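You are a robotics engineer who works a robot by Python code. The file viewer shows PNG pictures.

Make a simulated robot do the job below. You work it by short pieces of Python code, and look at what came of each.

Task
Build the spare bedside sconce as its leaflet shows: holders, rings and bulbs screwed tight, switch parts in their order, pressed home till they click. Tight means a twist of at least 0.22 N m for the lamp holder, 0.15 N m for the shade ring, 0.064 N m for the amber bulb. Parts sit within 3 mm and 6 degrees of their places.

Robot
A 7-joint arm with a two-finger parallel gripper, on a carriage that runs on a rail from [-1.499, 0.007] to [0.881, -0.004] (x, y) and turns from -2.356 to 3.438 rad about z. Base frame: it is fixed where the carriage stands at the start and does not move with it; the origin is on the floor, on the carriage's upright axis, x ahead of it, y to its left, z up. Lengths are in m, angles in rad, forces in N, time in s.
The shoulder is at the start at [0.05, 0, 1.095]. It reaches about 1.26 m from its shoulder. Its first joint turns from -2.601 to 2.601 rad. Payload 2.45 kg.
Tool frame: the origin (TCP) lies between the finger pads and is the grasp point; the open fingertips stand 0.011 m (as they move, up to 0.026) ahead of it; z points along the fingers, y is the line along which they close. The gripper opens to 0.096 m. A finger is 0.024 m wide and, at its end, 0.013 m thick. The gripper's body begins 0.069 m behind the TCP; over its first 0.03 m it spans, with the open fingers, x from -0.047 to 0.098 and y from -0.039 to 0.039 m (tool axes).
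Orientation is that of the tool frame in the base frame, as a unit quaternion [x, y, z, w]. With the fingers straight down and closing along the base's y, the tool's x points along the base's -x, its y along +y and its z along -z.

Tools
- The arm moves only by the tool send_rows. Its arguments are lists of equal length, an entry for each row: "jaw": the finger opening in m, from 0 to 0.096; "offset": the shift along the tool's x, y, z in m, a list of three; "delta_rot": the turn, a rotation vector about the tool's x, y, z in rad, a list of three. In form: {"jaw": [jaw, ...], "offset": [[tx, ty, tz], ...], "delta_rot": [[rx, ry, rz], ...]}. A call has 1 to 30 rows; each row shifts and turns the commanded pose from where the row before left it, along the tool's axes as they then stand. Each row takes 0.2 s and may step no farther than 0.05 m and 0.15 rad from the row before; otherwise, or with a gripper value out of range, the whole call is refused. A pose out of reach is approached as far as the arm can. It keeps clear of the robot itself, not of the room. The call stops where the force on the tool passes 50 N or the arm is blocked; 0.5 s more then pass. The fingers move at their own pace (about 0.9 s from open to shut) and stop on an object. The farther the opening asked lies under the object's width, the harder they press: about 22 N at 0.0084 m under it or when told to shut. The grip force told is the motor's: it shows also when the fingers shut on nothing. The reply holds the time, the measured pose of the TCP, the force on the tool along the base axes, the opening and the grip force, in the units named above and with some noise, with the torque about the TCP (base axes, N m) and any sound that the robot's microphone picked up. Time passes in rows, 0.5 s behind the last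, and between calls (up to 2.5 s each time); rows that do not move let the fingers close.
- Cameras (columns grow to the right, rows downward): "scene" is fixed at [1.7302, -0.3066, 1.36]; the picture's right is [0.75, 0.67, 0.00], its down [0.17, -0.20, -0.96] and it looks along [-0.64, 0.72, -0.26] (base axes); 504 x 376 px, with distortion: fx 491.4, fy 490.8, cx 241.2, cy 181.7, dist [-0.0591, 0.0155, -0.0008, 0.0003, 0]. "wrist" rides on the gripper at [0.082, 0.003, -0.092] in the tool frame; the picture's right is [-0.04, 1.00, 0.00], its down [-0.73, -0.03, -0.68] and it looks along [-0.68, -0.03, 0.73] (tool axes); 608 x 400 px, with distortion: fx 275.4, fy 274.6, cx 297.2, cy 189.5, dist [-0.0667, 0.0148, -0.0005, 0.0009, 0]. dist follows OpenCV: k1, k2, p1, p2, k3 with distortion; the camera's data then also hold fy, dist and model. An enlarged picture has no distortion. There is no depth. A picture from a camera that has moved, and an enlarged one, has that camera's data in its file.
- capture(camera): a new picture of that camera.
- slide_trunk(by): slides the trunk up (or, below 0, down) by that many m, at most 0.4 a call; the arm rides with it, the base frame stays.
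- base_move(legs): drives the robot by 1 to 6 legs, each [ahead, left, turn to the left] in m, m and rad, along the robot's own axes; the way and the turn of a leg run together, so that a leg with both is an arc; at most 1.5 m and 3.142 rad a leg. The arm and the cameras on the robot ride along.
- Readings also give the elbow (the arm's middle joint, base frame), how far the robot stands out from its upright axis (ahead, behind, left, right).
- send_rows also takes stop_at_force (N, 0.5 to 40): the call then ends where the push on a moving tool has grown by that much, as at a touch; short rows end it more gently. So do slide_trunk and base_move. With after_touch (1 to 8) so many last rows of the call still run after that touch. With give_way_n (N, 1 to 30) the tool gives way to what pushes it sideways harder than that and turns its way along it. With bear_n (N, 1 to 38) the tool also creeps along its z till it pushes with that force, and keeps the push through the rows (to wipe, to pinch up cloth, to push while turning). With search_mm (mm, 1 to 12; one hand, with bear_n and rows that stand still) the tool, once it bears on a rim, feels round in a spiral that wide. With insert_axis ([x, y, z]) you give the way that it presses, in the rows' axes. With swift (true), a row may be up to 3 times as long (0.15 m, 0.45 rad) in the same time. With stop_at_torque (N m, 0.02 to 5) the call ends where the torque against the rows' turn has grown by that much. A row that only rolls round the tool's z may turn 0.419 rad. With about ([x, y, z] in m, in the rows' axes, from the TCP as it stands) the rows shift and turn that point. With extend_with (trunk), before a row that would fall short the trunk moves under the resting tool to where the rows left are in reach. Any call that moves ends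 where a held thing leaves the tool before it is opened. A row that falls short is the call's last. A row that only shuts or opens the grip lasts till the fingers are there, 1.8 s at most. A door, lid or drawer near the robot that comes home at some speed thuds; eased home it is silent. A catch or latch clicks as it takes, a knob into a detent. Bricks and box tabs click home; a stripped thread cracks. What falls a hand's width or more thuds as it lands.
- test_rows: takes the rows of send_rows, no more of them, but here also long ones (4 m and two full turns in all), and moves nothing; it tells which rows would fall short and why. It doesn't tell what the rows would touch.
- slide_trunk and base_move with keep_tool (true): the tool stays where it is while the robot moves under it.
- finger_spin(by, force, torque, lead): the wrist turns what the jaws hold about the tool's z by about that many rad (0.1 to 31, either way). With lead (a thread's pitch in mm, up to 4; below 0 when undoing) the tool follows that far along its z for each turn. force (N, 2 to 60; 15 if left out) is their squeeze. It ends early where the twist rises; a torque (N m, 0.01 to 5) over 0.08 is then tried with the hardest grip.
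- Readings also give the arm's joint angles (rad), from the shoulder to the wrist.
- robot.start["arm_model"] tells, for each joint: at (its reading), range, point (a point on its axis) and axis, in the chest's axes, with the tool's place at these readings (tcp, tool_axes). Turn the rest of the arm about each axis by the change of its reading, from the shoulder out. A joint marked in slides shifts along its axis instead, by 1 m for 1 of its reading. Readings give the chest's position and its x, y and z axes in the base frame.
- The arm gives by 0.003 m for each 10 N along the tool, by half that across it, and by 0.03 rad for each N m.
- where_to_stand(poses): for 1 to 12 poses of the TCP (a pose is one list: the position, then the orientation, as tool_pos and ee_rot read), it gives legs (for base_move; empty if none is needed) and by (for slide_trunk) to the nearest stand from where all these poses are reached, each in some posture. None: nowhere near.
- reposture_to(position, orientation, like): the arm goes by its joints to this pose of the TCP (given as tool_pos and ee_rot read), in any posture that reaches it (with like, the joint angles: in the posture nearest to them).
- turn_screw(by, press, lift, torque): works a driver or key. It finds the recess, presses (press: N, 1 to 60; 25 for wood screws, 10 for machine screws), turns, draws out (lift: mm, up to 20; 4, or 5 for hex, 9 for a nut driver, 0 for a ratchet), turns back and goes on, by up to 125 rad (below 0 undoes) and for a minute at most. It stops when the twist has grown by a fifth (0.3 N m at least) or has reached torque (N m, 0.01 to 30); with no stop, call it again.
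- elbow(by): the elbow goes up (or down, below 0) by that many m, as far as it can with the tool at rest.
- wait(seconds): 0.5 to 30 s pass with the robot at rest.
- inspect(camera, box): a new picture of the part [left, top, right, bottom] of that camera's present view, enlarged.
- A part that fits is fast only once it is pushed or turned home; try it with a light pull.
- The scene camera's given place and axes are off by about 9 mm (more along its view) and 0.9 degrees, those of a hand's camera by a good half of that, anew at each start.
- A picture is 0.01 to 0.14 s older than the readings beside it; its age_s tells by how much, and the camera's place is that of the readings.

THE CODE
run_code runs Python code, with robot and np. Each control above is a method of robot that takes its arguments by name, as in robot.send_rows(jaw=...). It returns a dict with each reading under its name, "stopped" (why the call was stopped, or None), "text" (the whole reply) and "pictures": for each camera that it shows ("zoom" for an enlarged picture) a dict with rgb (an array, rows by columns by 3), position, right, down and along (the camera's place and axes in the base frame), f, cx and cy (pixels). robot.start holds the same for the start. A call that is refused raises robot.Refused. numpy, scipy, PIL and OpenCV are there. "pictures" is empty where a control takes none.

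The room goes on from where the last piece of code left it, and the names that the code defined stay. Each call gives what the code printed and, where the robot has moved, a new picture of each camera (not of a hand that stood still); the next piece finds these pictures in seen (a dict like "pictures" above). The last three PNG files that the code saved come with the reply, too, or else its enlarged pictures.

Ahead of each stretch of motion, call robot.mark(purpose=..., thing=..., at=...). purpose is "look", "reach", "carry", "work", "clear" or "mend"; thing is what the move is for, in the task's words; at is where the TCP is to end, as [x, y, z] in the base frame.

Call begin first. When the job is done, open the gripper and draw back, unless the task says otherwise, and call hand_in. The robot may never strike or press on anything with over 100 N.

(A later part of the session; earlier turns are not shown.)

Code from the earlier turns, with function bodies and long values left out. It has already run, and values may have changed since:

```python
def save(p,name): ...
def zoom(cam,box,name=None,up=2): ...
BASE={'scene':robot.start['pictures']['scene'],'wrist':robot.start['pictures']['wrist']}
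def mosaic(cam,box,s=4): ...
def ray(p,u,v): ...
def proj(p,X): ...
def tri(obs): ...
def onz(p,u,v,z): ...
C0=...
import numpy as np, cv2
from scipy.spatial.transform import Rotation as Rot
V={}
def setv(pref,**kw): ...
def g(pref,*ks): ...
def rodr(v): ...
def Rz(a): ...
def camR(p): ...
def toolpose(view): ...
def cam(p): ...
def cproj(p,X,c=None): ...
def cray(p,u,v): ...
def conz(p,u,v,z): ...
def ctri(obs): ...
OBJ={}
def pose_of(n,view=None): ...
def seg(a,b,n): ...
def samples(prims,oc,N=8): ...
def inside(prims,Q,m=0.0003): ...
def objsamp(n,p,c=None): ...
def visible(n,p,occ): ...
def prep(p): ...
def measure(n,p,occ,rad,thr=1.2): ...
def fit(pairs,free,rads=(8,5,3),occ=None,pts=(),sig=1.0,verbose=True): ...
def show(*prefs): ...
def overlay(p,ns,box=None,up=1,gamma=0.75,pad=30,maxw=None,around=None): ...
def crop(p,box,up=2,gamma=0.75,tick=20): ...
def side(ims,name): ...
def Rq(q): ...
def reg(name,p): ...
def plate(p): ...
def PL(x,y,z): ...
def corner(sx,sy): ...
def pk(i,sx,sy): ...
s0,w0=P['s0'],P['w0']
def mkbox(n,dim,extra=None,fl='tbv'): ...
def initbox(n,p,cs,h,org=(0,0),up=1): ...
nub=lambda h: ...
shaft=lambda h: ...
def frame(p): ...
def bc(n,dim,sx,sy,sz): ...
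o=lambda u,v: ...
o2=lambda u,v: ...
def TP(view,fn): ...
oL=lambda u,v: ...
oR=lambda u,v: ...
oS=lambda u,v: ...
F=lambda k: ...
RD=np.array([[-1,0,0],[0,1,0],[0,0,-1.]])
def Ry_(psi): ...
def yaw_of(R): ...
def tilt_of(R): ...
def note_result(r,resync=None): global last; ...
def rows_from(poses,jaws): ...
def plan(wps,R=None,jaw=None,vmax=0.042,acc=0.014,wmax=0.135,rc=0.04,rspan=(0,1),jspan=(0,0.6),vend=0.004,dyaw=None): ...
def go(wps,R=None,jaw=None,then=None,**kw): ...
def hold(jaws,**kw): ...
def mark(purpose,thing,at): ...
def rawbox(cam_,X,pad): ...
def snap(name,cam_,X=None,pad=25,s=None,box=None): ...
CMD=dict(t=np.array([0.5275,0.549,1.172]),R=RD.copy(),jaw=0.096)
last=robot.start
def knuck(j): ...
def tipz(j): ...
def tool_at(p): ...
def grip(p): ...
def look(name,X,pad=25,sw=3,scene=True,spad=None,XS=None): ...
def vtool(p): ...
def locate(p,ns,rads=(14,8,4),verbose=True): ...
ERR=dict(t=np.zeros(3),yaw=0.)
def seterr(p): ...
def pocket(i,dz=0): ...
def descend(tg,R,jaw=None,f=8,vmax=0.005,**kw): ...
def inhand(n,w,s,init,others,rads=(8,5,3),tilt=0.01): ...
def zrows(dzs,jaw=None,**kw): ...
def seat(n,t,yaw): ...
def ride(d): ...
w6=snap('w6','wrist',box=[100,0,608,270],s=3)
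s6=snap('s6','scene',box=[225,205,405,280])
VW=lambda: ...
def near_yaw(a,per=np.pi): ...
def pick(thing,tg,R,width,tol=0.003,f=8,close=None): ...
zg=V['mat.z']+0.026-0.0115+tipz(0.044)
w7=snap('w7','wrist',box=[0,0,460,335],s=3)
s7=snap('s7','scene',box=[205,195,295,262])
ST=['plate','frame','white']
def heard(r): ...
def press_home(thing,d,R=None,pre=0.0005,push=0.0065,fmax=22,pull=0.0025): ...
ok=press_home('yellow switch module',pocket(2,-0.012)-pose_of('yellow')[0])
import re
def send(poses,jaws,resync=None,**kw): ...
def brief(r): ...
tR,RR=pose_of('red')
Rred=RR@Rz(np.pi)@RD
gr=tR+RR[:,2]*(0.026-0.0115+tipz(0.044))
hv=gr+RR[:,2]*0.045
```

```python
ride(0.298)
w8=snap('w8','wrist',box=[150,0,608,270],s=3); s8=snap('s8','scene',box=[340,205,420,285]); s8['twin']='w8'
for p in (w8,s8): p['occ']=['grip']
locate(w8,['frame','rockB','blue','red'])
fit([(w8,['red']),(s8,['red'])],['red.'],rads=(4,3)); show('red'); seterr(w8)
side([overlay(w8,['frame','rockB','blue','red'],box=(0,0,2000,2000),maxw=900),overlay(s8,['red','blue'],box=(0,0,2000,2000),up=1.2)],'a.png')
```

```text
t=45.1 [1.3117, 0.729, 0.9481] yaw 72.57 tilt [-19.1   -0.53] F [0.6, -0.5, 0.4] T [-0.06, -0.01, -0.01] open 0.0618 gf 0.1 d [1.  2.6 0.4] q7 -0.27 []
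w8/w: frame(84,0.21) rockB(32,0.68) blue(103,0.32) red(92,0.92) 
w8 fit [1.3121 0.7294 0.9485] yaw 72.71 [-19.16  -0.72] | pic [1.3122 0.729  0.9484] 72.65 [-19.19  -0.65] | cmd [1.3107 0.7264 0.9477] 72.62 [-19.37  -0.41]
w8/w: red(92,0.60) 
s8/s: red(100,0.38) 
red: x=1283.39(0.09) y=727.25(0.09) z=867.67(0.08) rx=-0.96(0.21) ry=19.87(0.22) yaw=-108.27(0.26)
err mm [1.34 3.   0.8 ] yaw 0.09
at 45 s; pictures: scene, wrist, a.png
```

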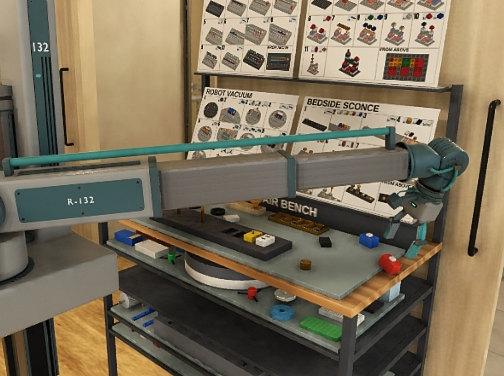

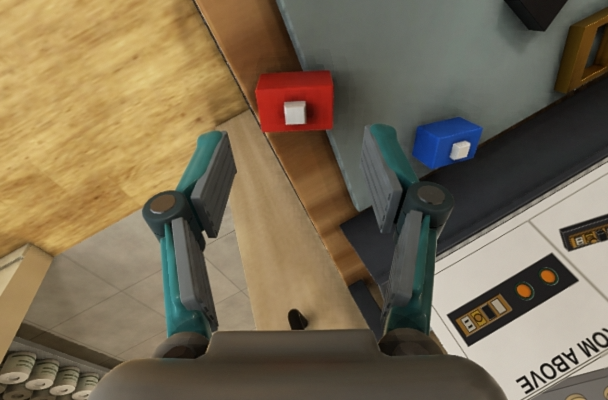

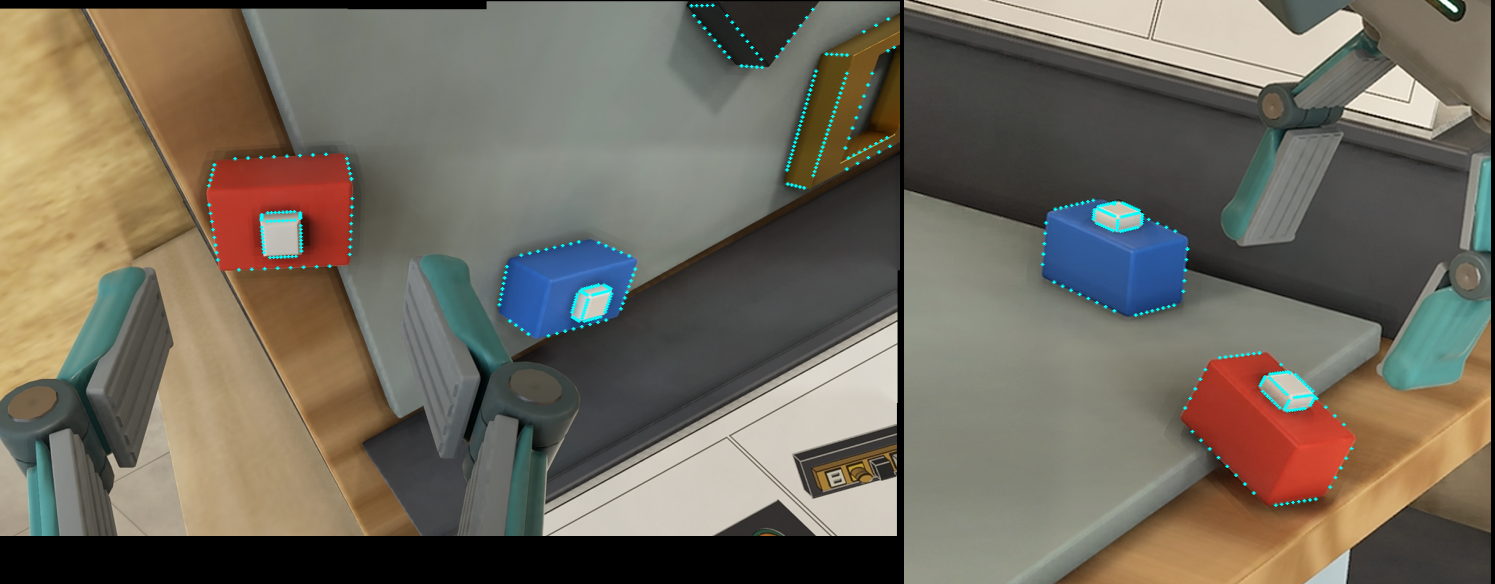

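```python
sh=np.array([0.0012,0.0023,0.0004]); CMD['t']+=sh; ERR['t']-=sh
tR,RR=pose_of('red'); Rred=RR@Rz(np.pi)@RD
gr=tR+RR[:,2]*(0.026-0.0115+tipz(0.044))
if pick('red switch module',gr,Rred,0.044):
    hov=pocket(1,0.018+zg-V['mat.z'])
    mark('carry','red switch module',pocket(1,-0.012+zg-V['mat.z']))
    go([CMD['t']+[0.008,0,0.075],hov+[0,0,0.03],hov],R=Ry_(V['plate.yaw']),rspan=(0.06,0.85),rc=0.04)
```

```text
t=47.5 [1.2982, 0.7257, 0.906] yaw 72.66 tilt [-19.64  -0.92] F [0.5, 0.5, -0.6] T [-0.03, 0.0, 0.01] open 0.0618 gf 0.1 d [ 1.4 -1.5  1.3] q7 -0.27 []
t=48.3 [1.2983, 0.7257, 0.9061] yaw 72.56 tilt [-19.39  -0.87] F [0.0, -0.4, 1.2] T [-0.01, 0.04, 0.0] open 0.044 gf 22.5 d [ 1.5 -1.5  1.4] q7 -0.27 ['mean force: [0.33, -0.21, 0.04]']
18 rows
t=52.6 [0.9319, 0.6002, 0.9485] yaw 0.92 tilt [ 0.34 -0.11] F [0.6, 1.0, 0.0] T [-0.01, -0.02, 0.01] open 0.044 gf 22.1 d [ 2.7 -1.3 -0.5] q7 1.41 []
at 53 s; pictures: scene, wrist
```

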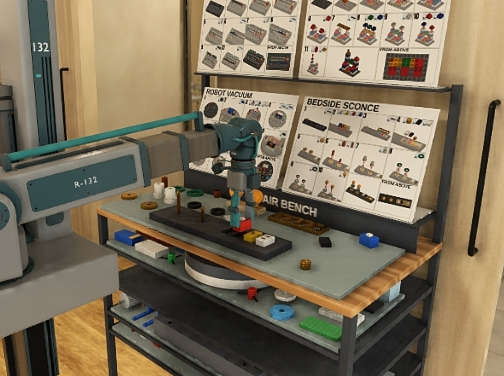

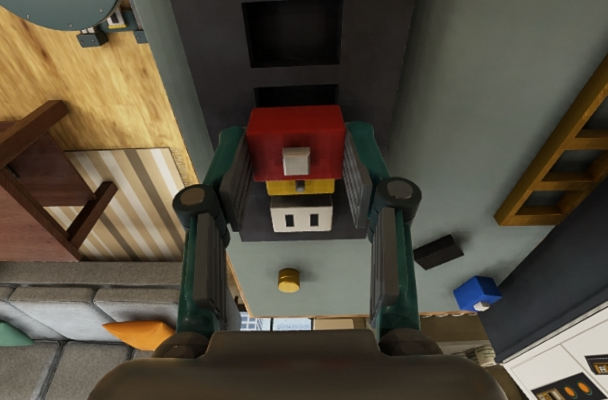

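```python
w9=snap('w9','wrist',box=[150,0,608,320],s=3); s9=snap('s9','scene',box=[205,195,295,262]); s9['twin']='w9'
ST=['plate','frame','white','yellow','rockB','blue']
inhand('red',w9,s9,(np.array(last['tool_pos'])-[0,0,zg-V['mat.z']],V['plate.yaw']),ST)
print('part - pocket',(pose_of('red')[0]-pocket(1))*1000)
side([overlay(w9,ST+['red'],box=(0,0,2000,2000),maxw=900),overlay(s9,['red','yellow','white','plate'],box=(0,0,2000,2000),up=1.3)],'a.png')
```

```text
w9/w: plate(77,0.51) frame(145,0.25) white(28,0.70) yellow(56,0.40) rockB(36,0.20) blue(101,0.43) 
w9 fit [0.9316 0.6012 0.9482] yaw 0.82 [ 0.25 -0.17] | pic [0.9325 0.601  0.9489] 0.82 [ 0.28 -0.12] | cmd [0.9292 0.6015 0.949 ] 0.62 [-0.  0.]
w9/w: red(68,0.52) 
s9/s: red(75,0.27) 
red: x=931.41(0.07) y=601.03(0.09) z=908.39(0.06) rx=-0.38(0.19) ry=-1.04(0.16) yaw=0.31(0.28)
in tool frame [ 0.33  0.   39.83]
part - pocket [ 2.1582 -0.4187 17.2213]
at 53 s; pictures: a.png
```

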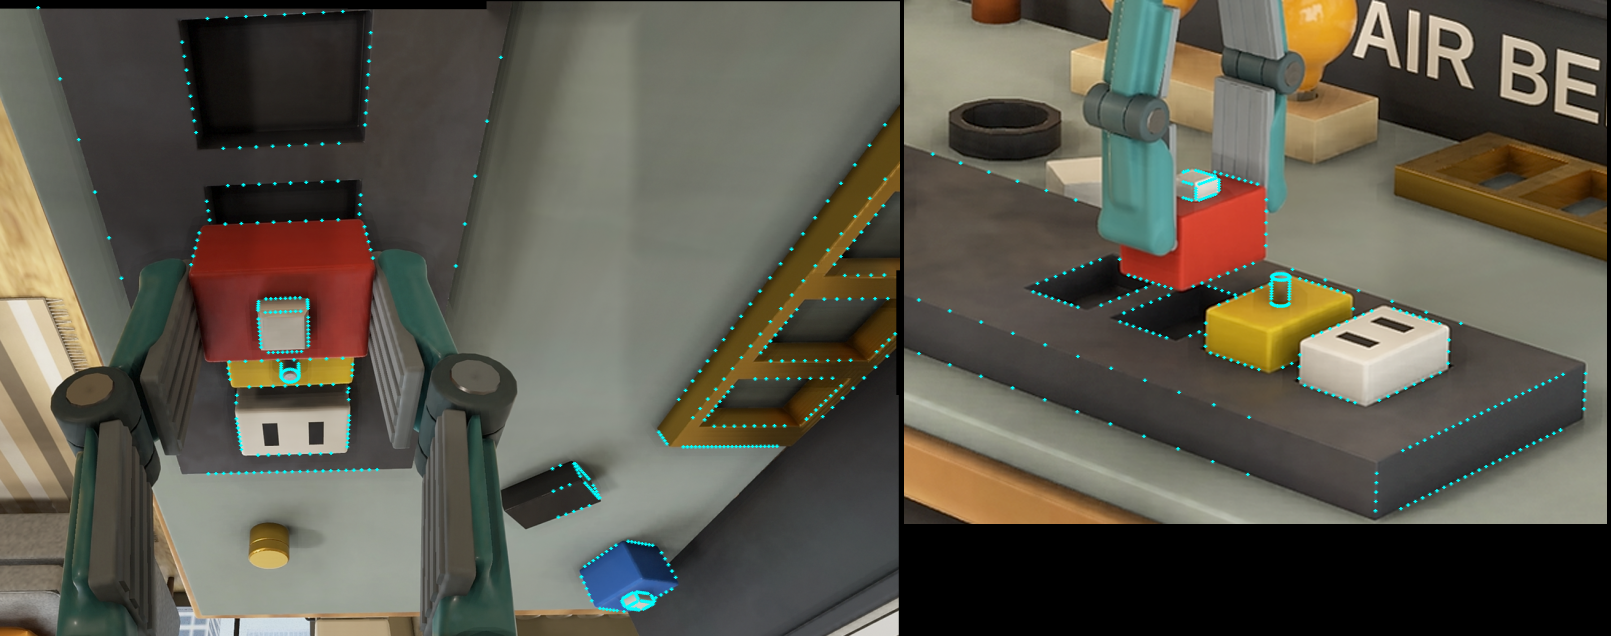

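```python
def align(n,seat_t,seat_yaw=None,k=0.6,ky=0.5,ref=0.0):
    """shift d of the TCP and new R that bring the held part onto its seat"""
    t,R=pose_of(n); t=t+R[:,2]*ref; seat_t=seat_t+[0,0,ref]
    dy=0 if seat_yaw is None else (seat_yaw-V[n+'.yaw']+np.pi/2)%np.pi-np.pi/2
    dR=rodr([-k*V[n+'.rx'],-k*V[n+'.ry'],ky*dy]); tcp=CMD['t']+ERR['t']
    return seat_t-(tcp+dR@(t-tcp)), dR@CMD['R']
seterr(w9)
d,Rn=align('red',pocket(1,-0.0116),V['plate.yaw'],ky=0.2); print(d*1000)
ok=press_home('red switch module',d,Rn,pre=0.001,pull=0.002); print(ok)
```

```text
err mm [ 2.31 -0.3  -0.76] yaw 0.20
[ -1.7252   0.2589 -28.8252]
t=54.8 [0.93, 0.601, 0.924] yaw 0.92 tilt [-0.57 -0.  ] F [-0.1, -0.8, -0.5] T [0.01, 0.01, 0.04] open 0.044 gf 22.2 d [ 2.4 -0.7 -0.8] q7 1.41 ["stopped in row 7: the force on the tool changed by as much as was asked; the commanded pose now lies on the row's line, as far along as the tool got"]
gap to seat mm 4.3
t=56.0 [0.9292, 0.6016, 0.9193] yaw 0.69 tilt [-0.35  0.23] F [2.2, 2.3, 15.4] T [0.09, 0.0, 0.01] open 0.044 gf 21.7 d [ 1.6 -0.1  5.6] q7 1.41 ['heard: snap']
gap to seat mm -0.4
t=56.9 [0.9291, 0.6018, 0.9195] yaw 0.69 tilt [-0.23 -0.12] F [4.5, 0.7, -5.3] T [0.07, -0.09, 0.0] open 0.044 gf 22.3 d [ 1.5  0.1 -2.7] q7 1.41 ['mean force: [3.34, 0.36, -4.17]']
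gap to seat mm -0.2
True
at 57 s; pictures: scene, wrist
```

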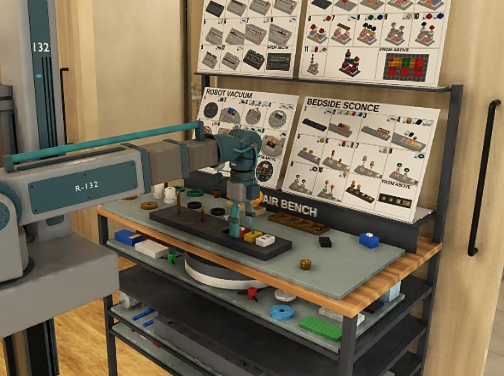

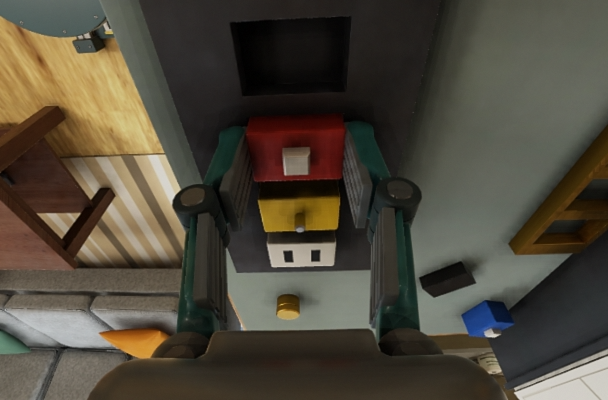

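```python
seat('red',pocket(1,-0.0116),V['plate.yaw'])
k=w6['rgb'].shape[1]/1200
LB,e=ctri([(w6,66*k,583*k),(s0,1921,349)]); print('leaflet corner',LB,e)
print('board foot',conz(w6,119*k,405*k,V['mat.z']-0.01),conz(w6,600*k,530*k,V['mat.z']-0.01),conz(w0,1180,180,V['mat.z']-0.01))
b=dict(BASE['scene']); b['cam']='scene'
K=np.array([[b['f'],0,b['cx']],[0,b['fy'],b['cy']],[0,0,1]])
def und(u,v):
    n=cv2.undistortPoints(np.array([[[u,v]]],float),K,b['dist'])[0,0]; return b['cx']+n[0]*b['f'],b['cy']+n[1]*b['f']
o_,d_=cray(b,*und(440,110)); print('leaflet top',o_+d_*(LB[0]-o_[0])/d_[0])
o_,d_=cray(b,*und(449,90)); print('upper shelf',o_+d_*(LB[0]-o_[0])/d_[0])
# round parts
def mkround(n,fn):
    def f(p):
        t,R=pose_of(n); return t,R,fn()
    OBJ[n]=f
setv('dsc',r=0.027,h=0.010,ri=0.005); setv('tS',r=0.0105,h=0.025,ri=0.005); setv('tL',r=0.0105,h=0.05,ri=0.005)
setv('hd',rb=0.0205,hb=0.014,r=0.0165,h=0.046,ri=0.007); setv('gr',r=0.028,h=0.010,ri=0.017); setv('br',r=0.021,h=0.012,ri=0.016); setv('kn',r=0.011,h=0.018); setv('bl',r=0.0215)
ringp=lambda d:(lambda:[('cyl',0,0,V[d+'.r'],0,V[d+'.h'],'tbv'),('circ',0,0,V[d+'.ri'],V[d+'.h'])])
holdp=lambda:[('cyl',0,0,V['hd.rb'],0,V['hd.hb'],'b'),('cyl',0,0,V['hd.r'],V['hd.hb'],V['hd.h'],'tv'),('circ',0,0,V['hd.ri'],V['hd.h'])]
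knobp=lambda:[('cyl',0,0,V['kn.r'],0,V['kn.h'],'tbvs')]
for n,d,uv,fn in [('discA','dsc',(331,235),None),('discB','dsc',(211,180),None),('tubeS','tS',(739,153),None),('tubeL','tL',(424,73),None),('holdA','hd',(460,140),holdp),('holdB','hd',(393,114),holdp),
                  ('greenA','gr',(608,163),None),('greenB','gr',(499,137),None),('ringA','br',(605,232),None),('ringB','br',(745,269),None),('knob','kn',(1273,579),knobp)]:
    X=conz(s0,*uv,V['mat.z']+V[d+'.h']); setv(n,x=X[0],y=X[1]); mkround(n,fn or ringp(d))
RP=['discA','discB','tubeS','tubeL','holdA','holdB','greenA','greenB','ringA','ringB','knob']
for n in RP: print(n,pose_of(n)[0],end='; ')
print()
for k_,(a,b_) in C0.items():
    if k_ in('disc','holder','knob','tubeS','bulb1','blk00'): print(k_,*ctri([(s0,*a),(w0,*b_)]))
side([overlay(s0,RP+['plate'],box=(140,50,820,320),up=2.2)],'a.png')
```

```text
leaflet corner [1.2756 0.8697 0.9413] [1.39 1.39]
board foot [1.2909 0.8714 0.8618] [1.0826 0.8746 0.8618] [0.5602 0.8792 0.8618]
leaflet top [1.2756 0.9708 1.2229]
upper shelf [1.2756 1.0202 1.2715]
discA [0.5262 0.6128 0.8718]; discB [0.3994 0.628  0.8718]; tubeS [0.606  0.8387 0.8718]; tubeL [0.4187 0.7662 0.8718]; holdA [0.5313 0.6979 0.8718]; holdB [0.4646 0.7057 0.8718]; greenA [0.5313 0.8075 0.8718]; greenB [0.4464 0.799  0.8718]; ringA [0.6294 0.7137 0.8718]; ringB [0.7252 0.7218 0.8718]; knob [1.1455 0.5837 0.8718]; 
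disc [0.5256 0.6131 0.8815] [0.14 0.14]
holder [0.5326 0.6964 0.9182] [0.39 0.39]
knob [1.1436 0.5853 0.8877] [1.14 1.14]
tubeS [0.6018 0.843  0.895 ] [0.05 0.05]
bulb1 [0.7218 0.81   0.9228] [0. 0.]
blk00 [0.698  0.7889 0.8887] [0.29 0.29]
at 57 s; pictures: a.png
```

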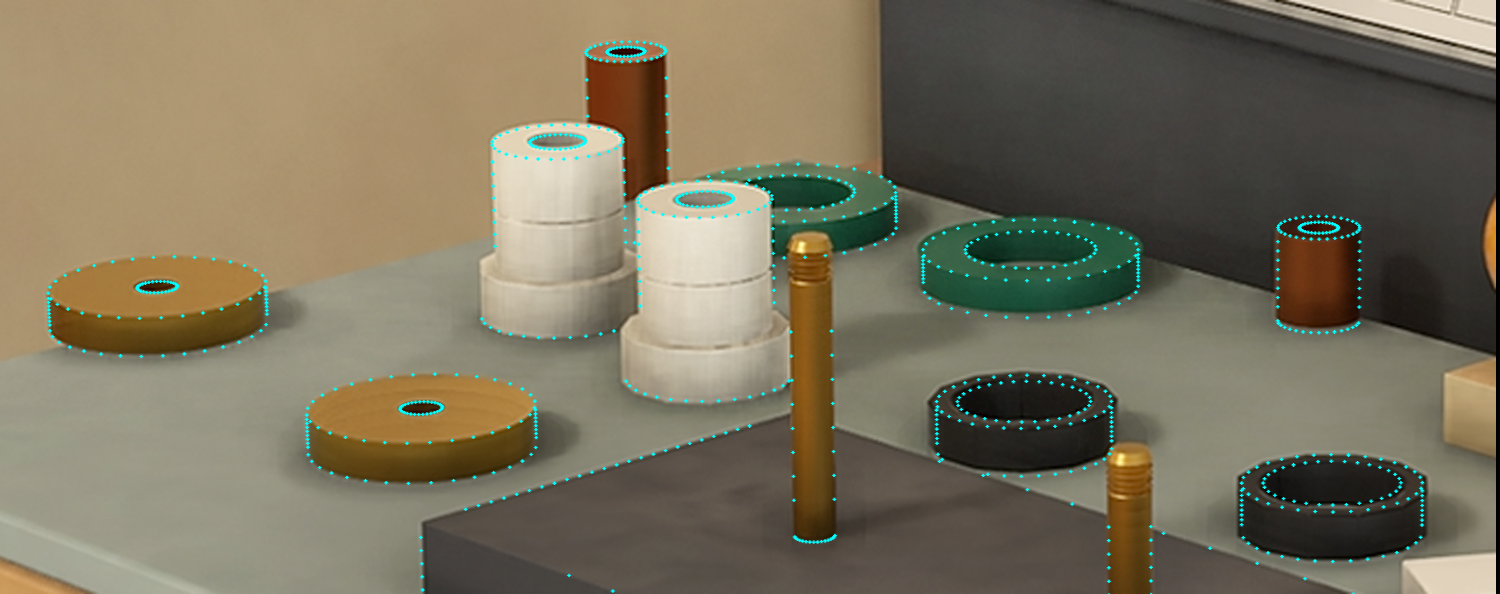

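```python
mark('clear','red switch module',CMD['t']+[0,0,0.04])
hold([0.062])
tb=np.array([V['blue.x'],V['blue.y'],0.952])
mark('reach','blue switch module',[tb[0],tb[1],zg])
go([CMD['t']+[0,0,0.06],tb+[-0.005,-0.015,0.028],tb],R=Ry_(V['blue.yaw']),rspan=(0.1,0.8),rc=0.035)
w10=snap('w10','wrist',box=[150,0,608,300],s=3); s10=snap('s10','scene',box=[335,170,420,255]); s10['twin']='w10'
for p in (w10,s10): p['occ']=['grip']
locate(w10,['frame','rockB','blue'])
fit([(w10,['blue']),(s10,['blue'])],['blue.'],rads=(4,3)); show('blue'); seterr(w10)
side([overlay(w10,['frame','rockB','blue'],box=(0,0,2000,2000),maxw=900),overlay(s10,['blue'],box=(0,0,2000,2000),up=1.2)],'a.png')
```

```text
t=58.1 [0.9291, 0.6018, 0.9196] yaw 0.69 tilt [-0.23 -0.12] F [-0.1, 0.3, 0.4] T [-0.03, 0.01, -0.01] open 0.0621 gf 0.1 d [ 1.5  0.1 -2.6] q7 1.41 ['mean force: [0.33, 0.22, -0.07]']
17 rows
t=62.1 [1.1872, 0.8149, 0.9522] yaw 72.59 tilt [ 0.07 -0.09] F [0.1, 0.0, -0.4] T [0.01, 0.0, 0.03] open 0.0621 gf 0.1 d [ 1.6 -2.1  0.2] q7 -0.10 []
w10/w: frame(48,0.37) blue(92,0.78) 
w10 fit [1.1862 0.8172 0.9522] yaw 72.81 [-0.15 -0.51] | pic [1.1867 0.8162 0.9527] 72.56 [ 0.01 -0.19] | cmd [1.1856 0.817  0.952 ] 72.42 [-0. -0.]
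w10/w: blue(92,0.75) 
s10/s: blue(102,0.28) 
blue: x=1185.55(0.03) y=816.98(0.05) yaw=72.73(0.25)
err mm [0.56 0.17 0.18] yaw 0.38
at 62 s; pictures: scene, wrist, a.png
```

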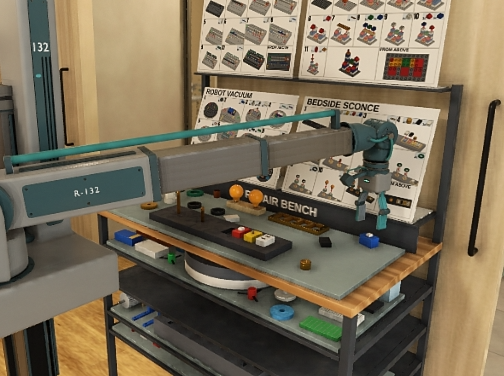

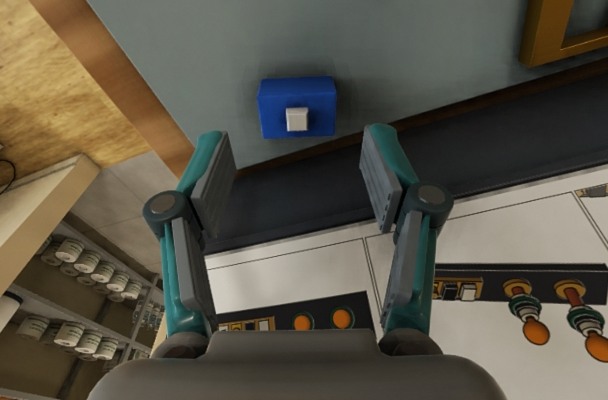

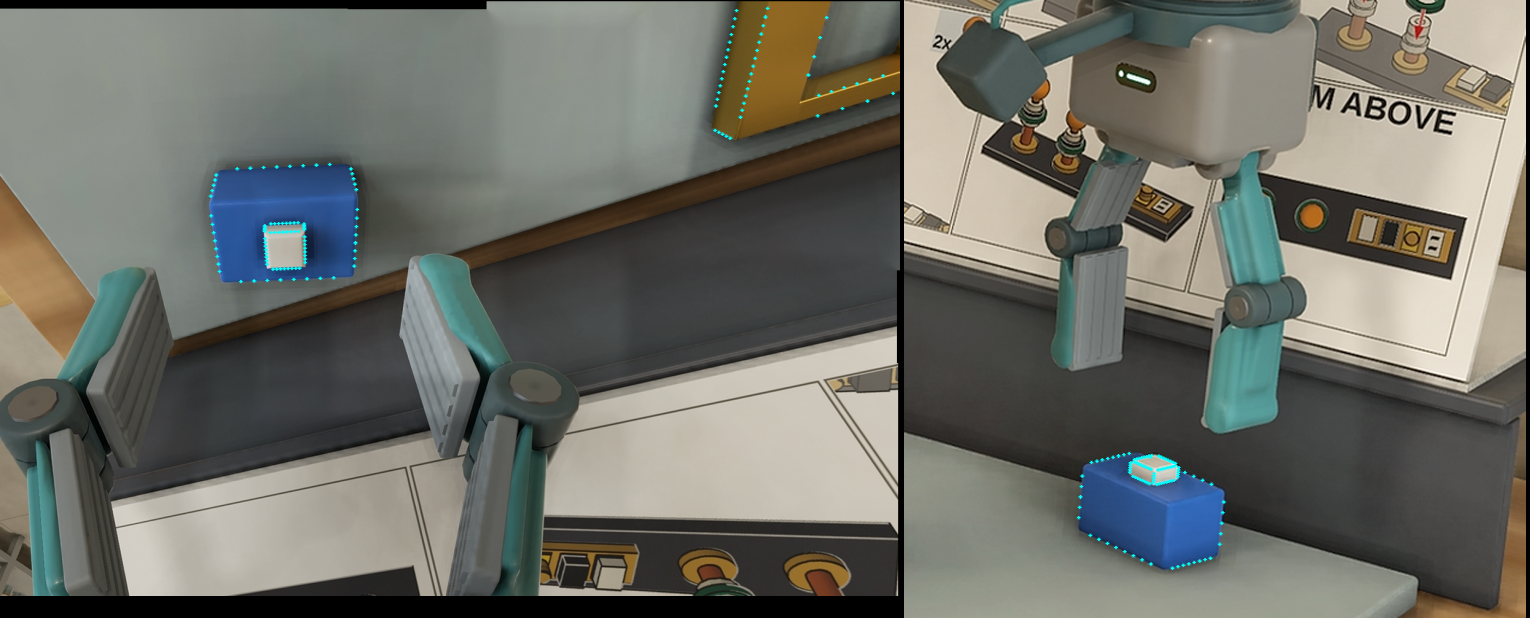

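```python
ERR['yaw']=0.003
if pick('blue switch module',np.array([V['blue.x'],V['blue.y'],zg]),Ry_(V['blue.yaw']),0.044):
    hov=pocket(0,0.016+zg-V['mat.z'])-[0.001,0,0]
    mark('carry','blue switch module',pocket(0,-0.012+zg-V['mat.z']))
    go([CMD['t']+[0,-0.008,0.068],hov+[0,0,0.032],hov],R=Ry_(V['plate.yaw']),rspan=(0.12,0.85),rc=0.035)
    w11=snap('w11','wrist',box=[150,0,608,320],s=3); s11=snap('s11','scene',box=[200,195,290,262]); s11['twin']='w11'
    ST=['plate','frame','white','yellow','red']
    inhand('blue',w11,s11,(np.array(last['tool_pos'])-[0,0,zg-V['mat.z']],V['plate.yaw']),ST)
    print('part - pocket',(pose_of('blue')[0]-pocket(0))*1000)
    side([overlay(w11,ST+['blue'],box=(0,0,2000,2000),maxw=900),overlay(s11,['blue','red','yellow','white','plate'],box=(0,0,2000,2000),up=1.3)],'a.png')
```

```text
t=64.4 [1.1863, 0.817, 0.9111] yaw 72.59 tilt [ 0.07 -0.09] F [-0.6, -0.3, 0.1] T [-0.04, -0.03, -0.02] open 0.0621 gf 0.0 d [ 1.3  0.2 -0.3] q7 -0.09 []
t=65.6 [1.1864, 0.8169, 0.9112] yaw 72.59 tilt [ 0.07 -0.09] F [0.1, -0.3, -0.1] T [-0.01, 0.01, -0.02] open 0.0439 gf 21.7 d [ 1.4  0.1 -0.2] q7 -0.09 ['mean force: [0.1, 0.07, 0.27]']
18 rows
t=69.7 [0.8891, 0.6004, 0.9478] yaw 0.46 tilt [ 0.46 -0.23] F [-0.8, -0.7, -0.1] T [-0.02, -0.04, 0.0] open 0.0439 gf 21.7 d [ 0.7 -0.6  0.8] q7 1.48 []
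w11/w: plate(46,0.60) frame(193,0.25) white(28,0.54) yellow(92,0.47) red(40,0.93) 
w11 fit [0.889  0.6018 0.9473] yaw 0.55 [ 0.37 -0.24] | pic [0.8878 0.6033 0.9471] 0.53 [ 0.33 -0.23] | cmd [0.8884 0.601  0.947 ] 0.62 [0. 0.]
w11/w: blue(77,0.75) 
s11/s: blue(75,0.83) 
blue: x=888.90(0.09) y=601.20(0.14) yaw=0.37(0.31) z=908.29(0.07) rx=0.46(0.28) ry=-0.38(0.17)
in tool frame [ 0.36 -0.42 39.05]
part - pocket [-0.457   0.1778 17.1165]
at 70 s; pictures: scene, wrist, a.png
```

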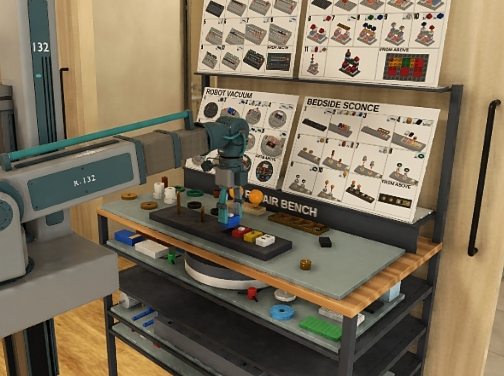

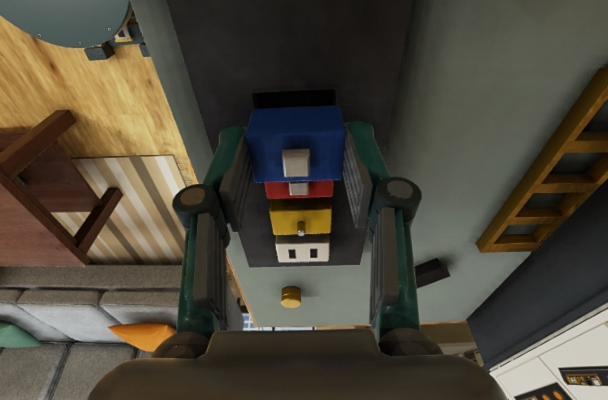

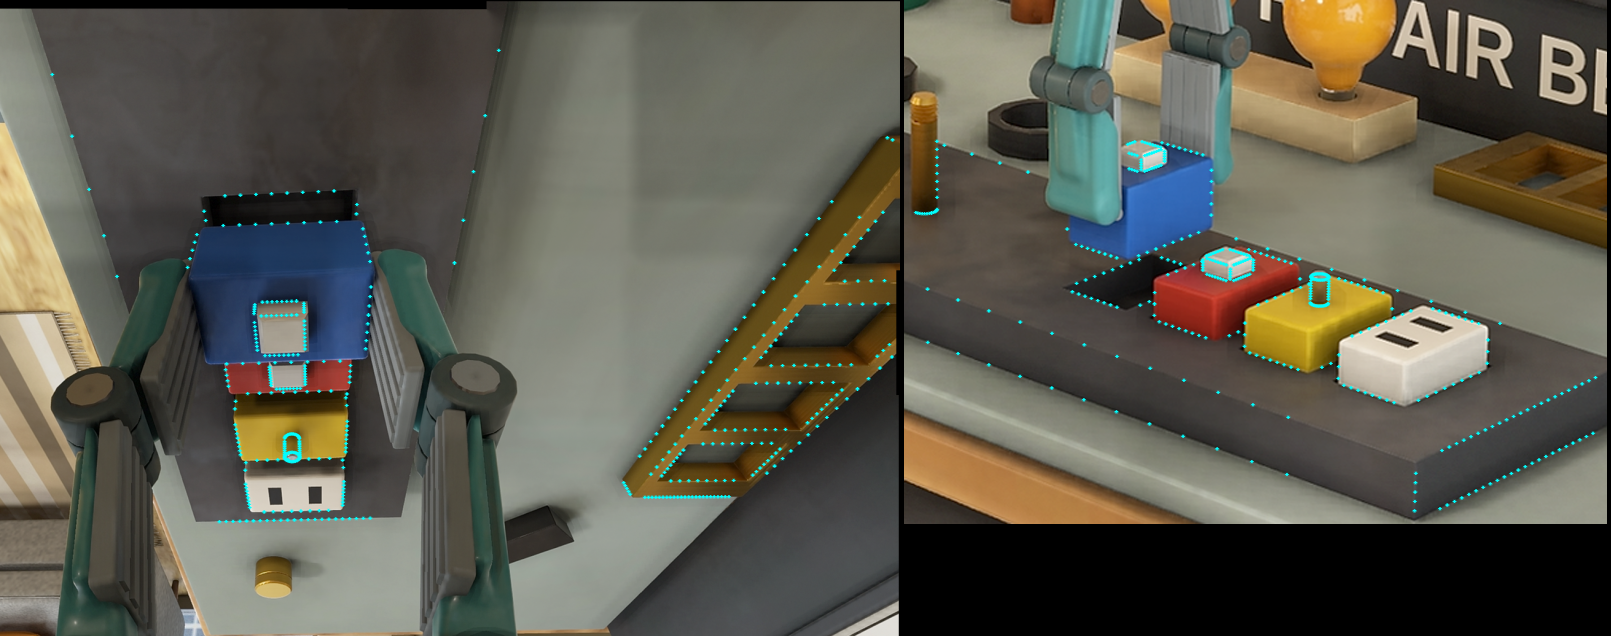

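```python
def onplate(n,primfn,loc):
    """object rides with the plate at the local place loc()"""
    def f(p):
        t,R=pose_of('plate'); return t+R@np.array(loc()),R,primfn()
    OBJ[n]=f
modp=lambda ex:(lambda:[('box',0,0,V['mod.a'],V['mod.b'],0.0116,V['mod.h'],'tvs')]+(ex(V['mod.h']) if ex else []))
pkl=lambda i,dz=-0.0116:(lambda:(V['plate.k0']+i*V['plate.kp'],V['plate.ky'],V['plate.h']+dz))
onplate('white',modp(None),pkl(3)); onplate('yellow',modp(shaft),pkl(2)); onplate('red',modp(nub),pkl(1))
show('plate')
old=g('plate','x','y','yaw')
for p in (s11,s9,s7,s6):
    fit([(p,['plate'])],['plate.x','plate.y','plate.yaw'],rads=(4,3),occ=['white','yellow','red']); print((g('plate','x','y','yaw')-old)*[1000,1000,57.3])
    V['plate.x'],V['plate.y'],V['plate.yaw']=old
```

```text
plate: x=834.29(0.29) y=600.50(0.26) yaw=0.62(0.06) a=438.94(0.42) b=109.76(0.12) h=19.41(0.07) k0=55.07(0.10) kp=39.89(0.05) ka=29.50(0.06) kb=45.32(0.08) ky=-0.06(0.05) sT=-149.76(0.19) sS=-49.88(0.15) sr=4.46(0.05) hT=67.96(0.57) hS=42.43(0.57) sy=0.00(0.08)
s11/s: plate(168,0.23) 
[-0.1494 -0.04    0.0562]
s9/s: plate(151,0.16) 
[-0.1265  0.0493  0.0237]
s7/s: plate(151,0.20) 
[-0.0834 -0.0298  0.0561]
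s6/s: plate(131,0.19) 
[ 0.0449 -0.1062  0.0303]
at 70 s; pictures: none, as the robot has not moved
```

```python
seterr(w11)
d=pocket(0,-0.0116)-pose_of('blue')[0]; d[1]-=0.0002; print(d*1000)
ok=press_home('blue switch module',d,None,pre=0.0015,pull=0.002,push=0.007); print(ok)
onplate('blue',modp(nub),pkl(0))
# shelf lip from the earlier pictures
side([crop(w10,(300,330,1500,900),1,0.6)],'a.png'); side([crop(s10,(0,150,520,520),2.2,0.6)],'b.png'); print(w10['rgb'].shape)
```

```text
err mm [0.65 0.76 0.36] yaw -0.06
[  0.457   -0.3778 -28.7165]
t=71.9 [0.8893, 0.5997, 0.9243] yaw 0.46 tilt [0.23 0.  ] F [-0.8, 3.2, -1.4] T [0.04, 0.06, -0.01] open 0.0439 gf 22.2 d [ 0.5 -0.9  0.4] q7 1.48 ["stopped in row 7: the force on the tool changed by as much as was asked; the commanded pose now lies on the row's line, as far along as the tool got"]
gap to seat mm 5.2
CAUGHT HIGH
False
crop origin 300 330 up 1
crop origin 0 150 up 2.2
(970, 1465, 3)
at 72 s; pictures: scene, wrist, a.png, b.png
```

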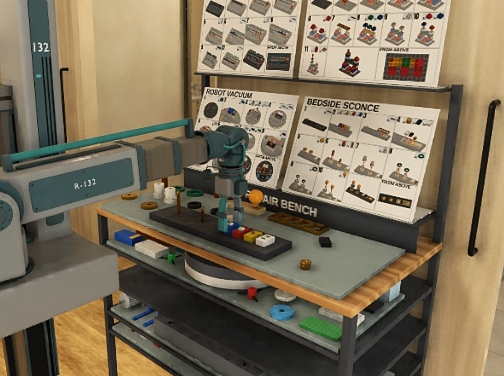

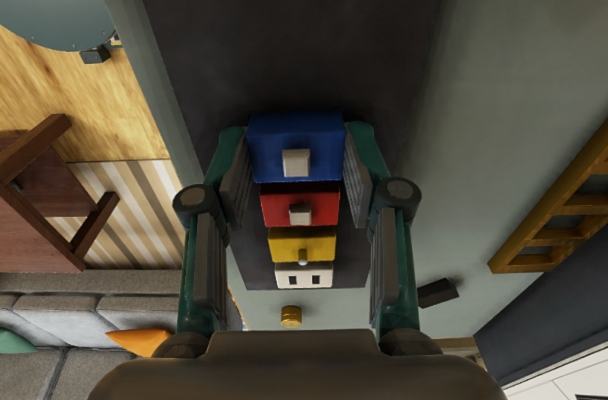

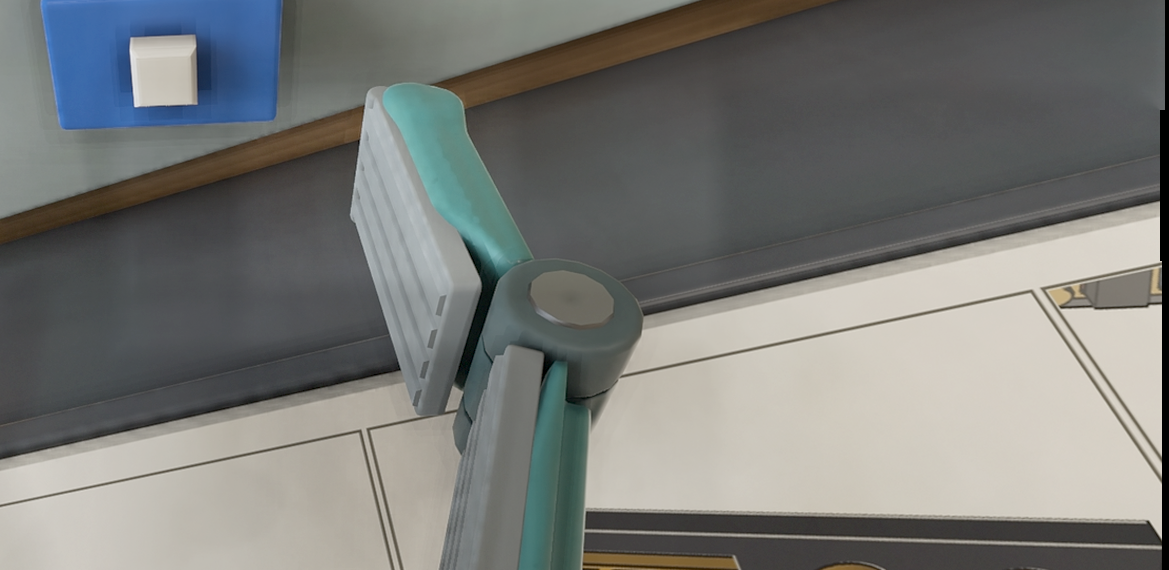

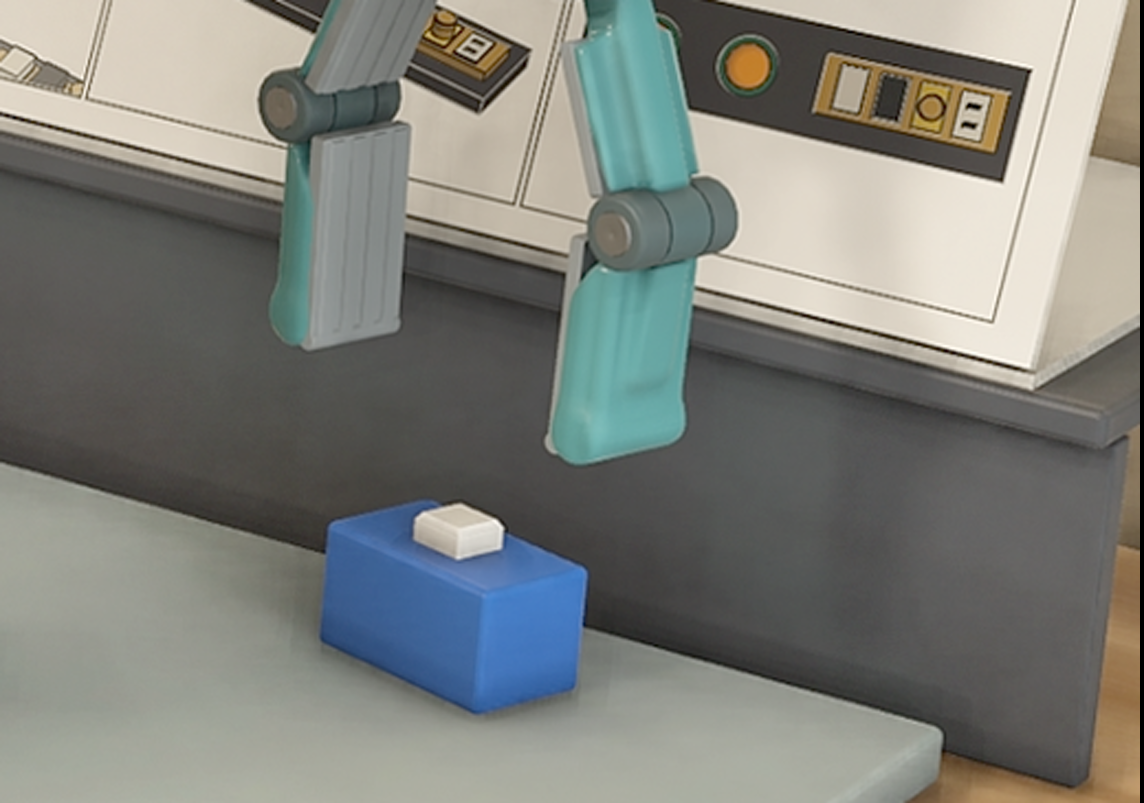

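```python
def press(thing,home,z_home,push=0.007,fmax=22,pull=0.002,lat=(0,0)):
    mark('work',thing,home)
    dz=home[2]-push-CMD['t'][2]; n=max(1,int(np.ceil(abs(dz)/0.003))); CMD['t'][:2]+=0
    t0=CMD['t'].copy(); poses=[(t0+np.array([lat[0]*min(1,2*(i+1)/n),lat[1]*min(1,2*(i+1)/n),dz*(i+1)/n]),CMD['R']) for i in range(n)]
    r=send(poses,[CMD['jaw']]*n,stop_at_force=fmax); print('gap to seat mm %.1f'%((r['tool_pos'][2]-z_home)*1000))
    if not heard(r): print('NO CLICK'); return False
    dz=home[2]+pull-CMD['t'][2]
    r=zrows([dz*0.55,dz*0.45,0,0]); print('gap to seat mm %.1f'%((r['tool_pos'][2]-z_home)*1000))
    return r['force'][2]<-1.5
print(press('blue switch module',np.array([CMD['t'][0],CMD['t'][1],0.9187]),0.9192,lat=(0,0.0005)))
o_,d_=cray(s10,1103/2.2,150+425/2.2)
for xx in (1.291,1.295,1.30): print('lip corner',o_+d_*(xx-o_[0])/d_[0])
print('board foot',conz(s10,1075/2.2,150+787/2.2,V['mat.z']-0.01))
k=w6['rgb'].shape[1]/1200
print('lip',ctri([(w6,8*k,558*k),(s10,1103/2.2,150+425/2.2)]))
print('leaf',ctri([(w6,66*k,583*k),(s10,1033/2.2,150+388/2.2)]))
```

```text
t=73.2 [0.8891, 0.6001, 0.919] yaw 0.46 tilt [0.11 0.12] F [-2.3, 4.1, 16.0] T [-0.03, 0.05, 0.0] open 0.0439 gf 21.9 d [ 0.3 -1.   7.3] q7 1.48 ['heard: snap']
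gap to seat mm -0.2
t=74.0 [0.8892, 0.6001, 0.9191] yaw 0.46 tilt [0.11 0.  ] F [-2.7, 1.8, -4.4] T [0.0, 0.09, 0.01] open 0.0439 gf 21.9 d [ 0.4 -1.  -1.6] q7 1.48 ['mean force: [-2.28, 2.28, -3.62]']
gap to seat mm -0.1
True
lip corner [1.291  0.8669 0.9364]
lip corner [1.295  0.8562 0.9403]
lip corner [1.3    0.8428 0.9452]
board foot [1.2932 0.8688 0.8618]
lip (array([1.2913, 0.8664, 0.9369]), array([0.32, 0.32]))
leaf (array([1.2756, 0.8704, 0.9392]), array([0.21, 0.21]))
at 74 s; pictures: scene, wrist
```

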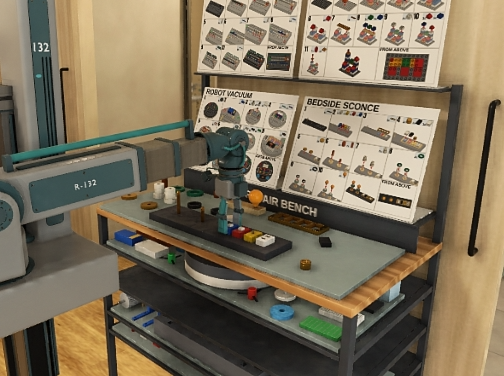

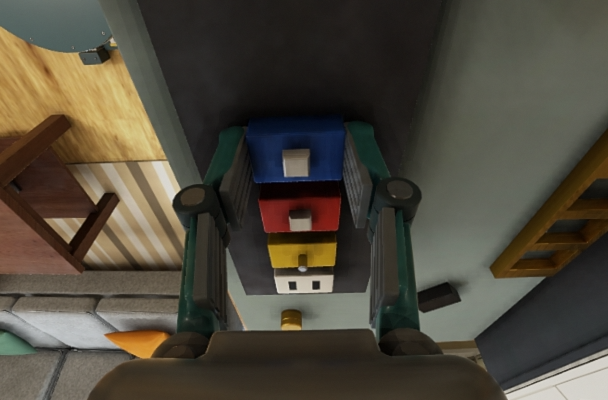

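```python
mark('clear','blue switch module',CMD['t']+[0,0,0.04])
hold([0.062])
tf=np.array([V['frame.x'],V['frame.y']-0.001,0.940]); zf=V['mat.z']+0.0022+tipz(0.058)
mark('reach','switch frame',[tf[0],tf[1],zf])
go([CMD['t']+[0,0,0.05],tf+[0,-0.01,0.03],tf],R=Ry_(V['frame.yaw']-np.pi/2),jaw=0.067,rspan=(0.1,0.8),jspan=(0.2,1),rc=0.03)
w12=snap('w12','wrist',box=[40,0,608,320],s=3); s12=snap('s12','scene',box=[255,170,340,245]); s12['twin']='w12'
for p in (w12,s12): p['occ']=['grip']
locate(w12,['frame','rockB','plate','white'])
fit([(w12,['frame']),(s12,['frame'])],['frame.'],rads=(4,3)); show('frame'); seterr(w12)
OBJ['lip']=lambda p:(np.zeros(3),np.eye(3),[('seg',(0.85,0.8711,0.9369),(1.2913,0.8664,0.9369))])
side([overlay(w12,['frame','rockB','lip'],box=(0,0,2000,2000),maxw=900),overlay(s12,['frame','lip'],box=(0,0,2000,2000),up=1.2)],'a.png')
```

```text
t=75.2 [0.8892, 0.6001, 0.9192] yaw 0.46 tilt [0.11 0.  ] F [-0.4, -0.3, -0.1] T [-0.01, 0.02, -0.04] open 0.0618 gf 0.0 d [ 0.4 -1.  -1.5] q7 1.48 ['mean force: [-0.2, 0.15, 0.12]']
13 rows
t=78.3 [0.9627, 0.8091, 0.9393] yaw -1.03 tilt [ 0.23 -0.12] F [-0.3, 0.0, 0.8] T [0.0, 0.03, 0.03] open 0.0672 gf 0.1 d [ 0.9 -1.2 -0.7] q7 1.44 []
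w12/w: frame(177,0.43) rockB(44,0.63) plate(35,0.37) white(6,0.57) 
w12 fit [0.9625 0.8095 0.9396] yaw -0.95 [ 0.36 -0.24] | pic [0.9626 0.8103 0.939 ] -0.94 [ 0.16 -0.05] | cmd [0.9618 0.8103 0.94  ] -1.10 [0. 0.]
w12/w: frame(177,0.39) 
s12/s: frame(287,0.35) 
frame: x=961.76(0.03) y=811.33(0.02) yaw=88.92(0.04)
err mm [ 0.74 -0.78 -0.4 ] yaw 0.15
at 78 s; pictures: scene, wrist, a.png
```

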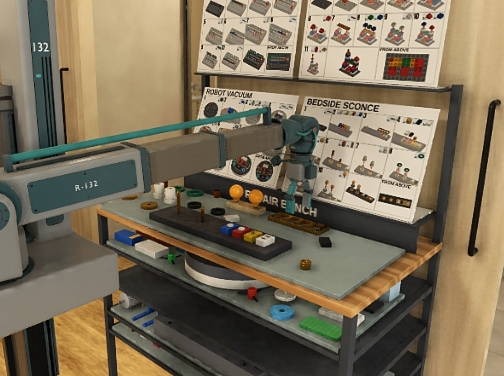

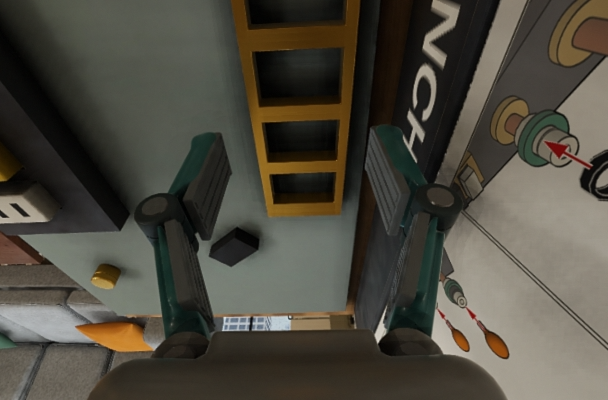

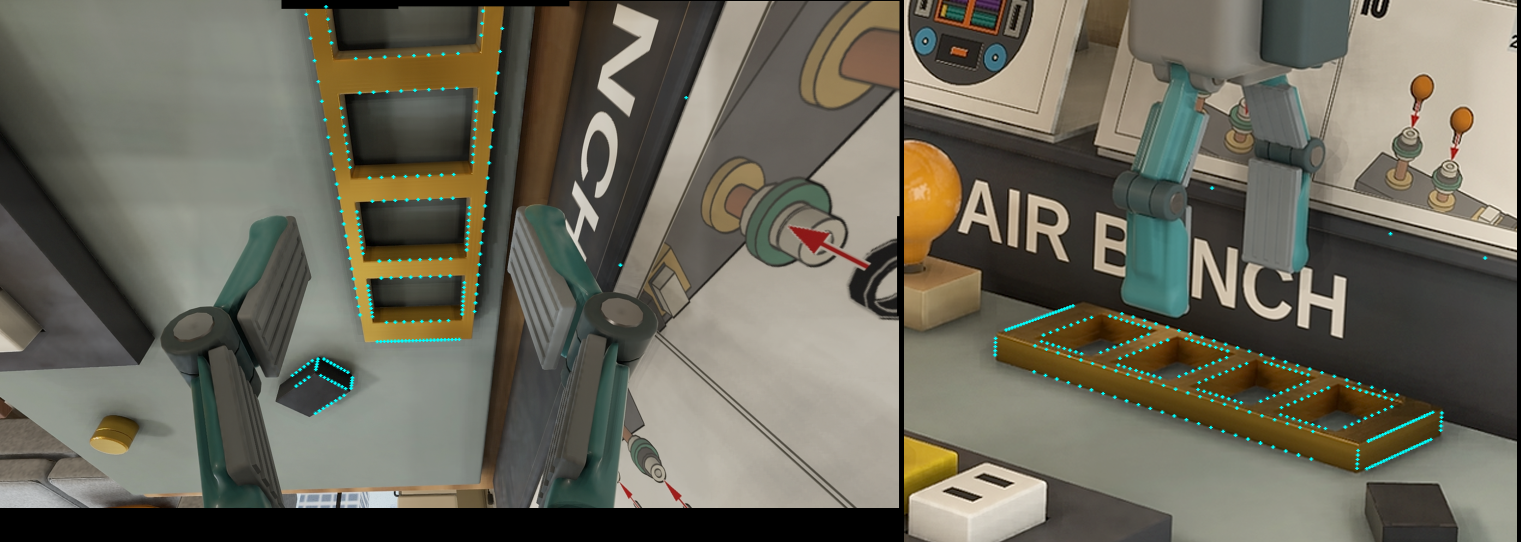

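```python
if pick('switch frame',np.array([V['frame.x'],V['frame.y']-0.0008,zf]),Ry_(V['frame.yaw']-np.pi/2),0.058):
    off=zf-V['mat.z']; hov=pocket(1.5,0.020+off)-[0.0005,0,0]
    mark('carry','switch frame',pocket(1.5,off))
    go([CMD['t']+[0,-0.006,0.066],hov+[0,0,0.028],hov],R=Ry_(V['plate.yaw']),rspan=(0.2,0.85),rc=0.03)
    w13=snap('w13','wrist',box=[150,0,608,300],s=3); s13=snap('s13','scene',box=[205,195,295,262]); s13['twin']='w13'
    ST=['plate','white','yellow','red','blue','rockB']
    inhand('frame',w13,s13,(np.array(last['tool_pos'])-[0,0,off],V['plate.yaw']+np.pi/2),ST)
    print('part - seat',(pose_of('frame')[0]-pocket(1.5))*1000)
    side([overlay(w13,ST+['frame'],box=(0,0,2000,2000),maxw=900),overlay(s13,ST+['frame'],box=(0,0,2000,2000),up=1.3)],'a.png')
```

```text
t=80.6 [0.9636, 0.8106, 0.8981] yaw -1.03 tilt [ 0.23 -0.12] F [-0.1, -0.1, 0.1] T [-0.01, 0.02, 0.02] open 0.0672 gf 0.2 d [ 2.6 -0.7  0.4] q7 1.44 []
t=81.4 [0.9636, 0.8108, 0.8981] yaw -1.03 tilt [ 0.23 -0.  ] F [0.3, 1.1, 1.9] T [0.04, 0.05, 0.04] open 0.058 gf 21.7 d [ 2.6 -0.5  0.4] q7 1.44 ['mean force: [0.09, -0.01, 0.43]']
13 rows
t=84.6 [0.9499, 0.6016, 0.9375] yaw 0.34 tilt [ 0.12 -0.46] F [-0.7, -0.1, -1.4] T [-0.01, 0.01, -0.01] open 0.058 gf 22.5 d [ 1.2 -0.1  0.8] q7 1.38 []
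w13/w: plate(11,0.15) rockB(31,0.42) 
w13 fit [0.95   0.602  0.9376] yaw 0.54 [ 0.13 -0.54] | pic [0.9502 0.6014 0.9368] 0.50 [ 0.13 -0.62] | cmd [0.9487 0.6017 0.9367] 0.62 [0. 0.]
w13/w: frame(173,0.57) 
s13/s: frame(237,0.32) 
frame: x=949.69(0.03) y=601.84(0.02) yaw=90.41(0.03) z=911.63(0.03) rx=-0.53(0.09) ry=0.09(0.03)
in tool frame [ 0.33  0.05 25.98]
part - seat [ 0.4908  0.1733 20.455 ]
at 85 s; pictures: scene, wrist, a.png
```

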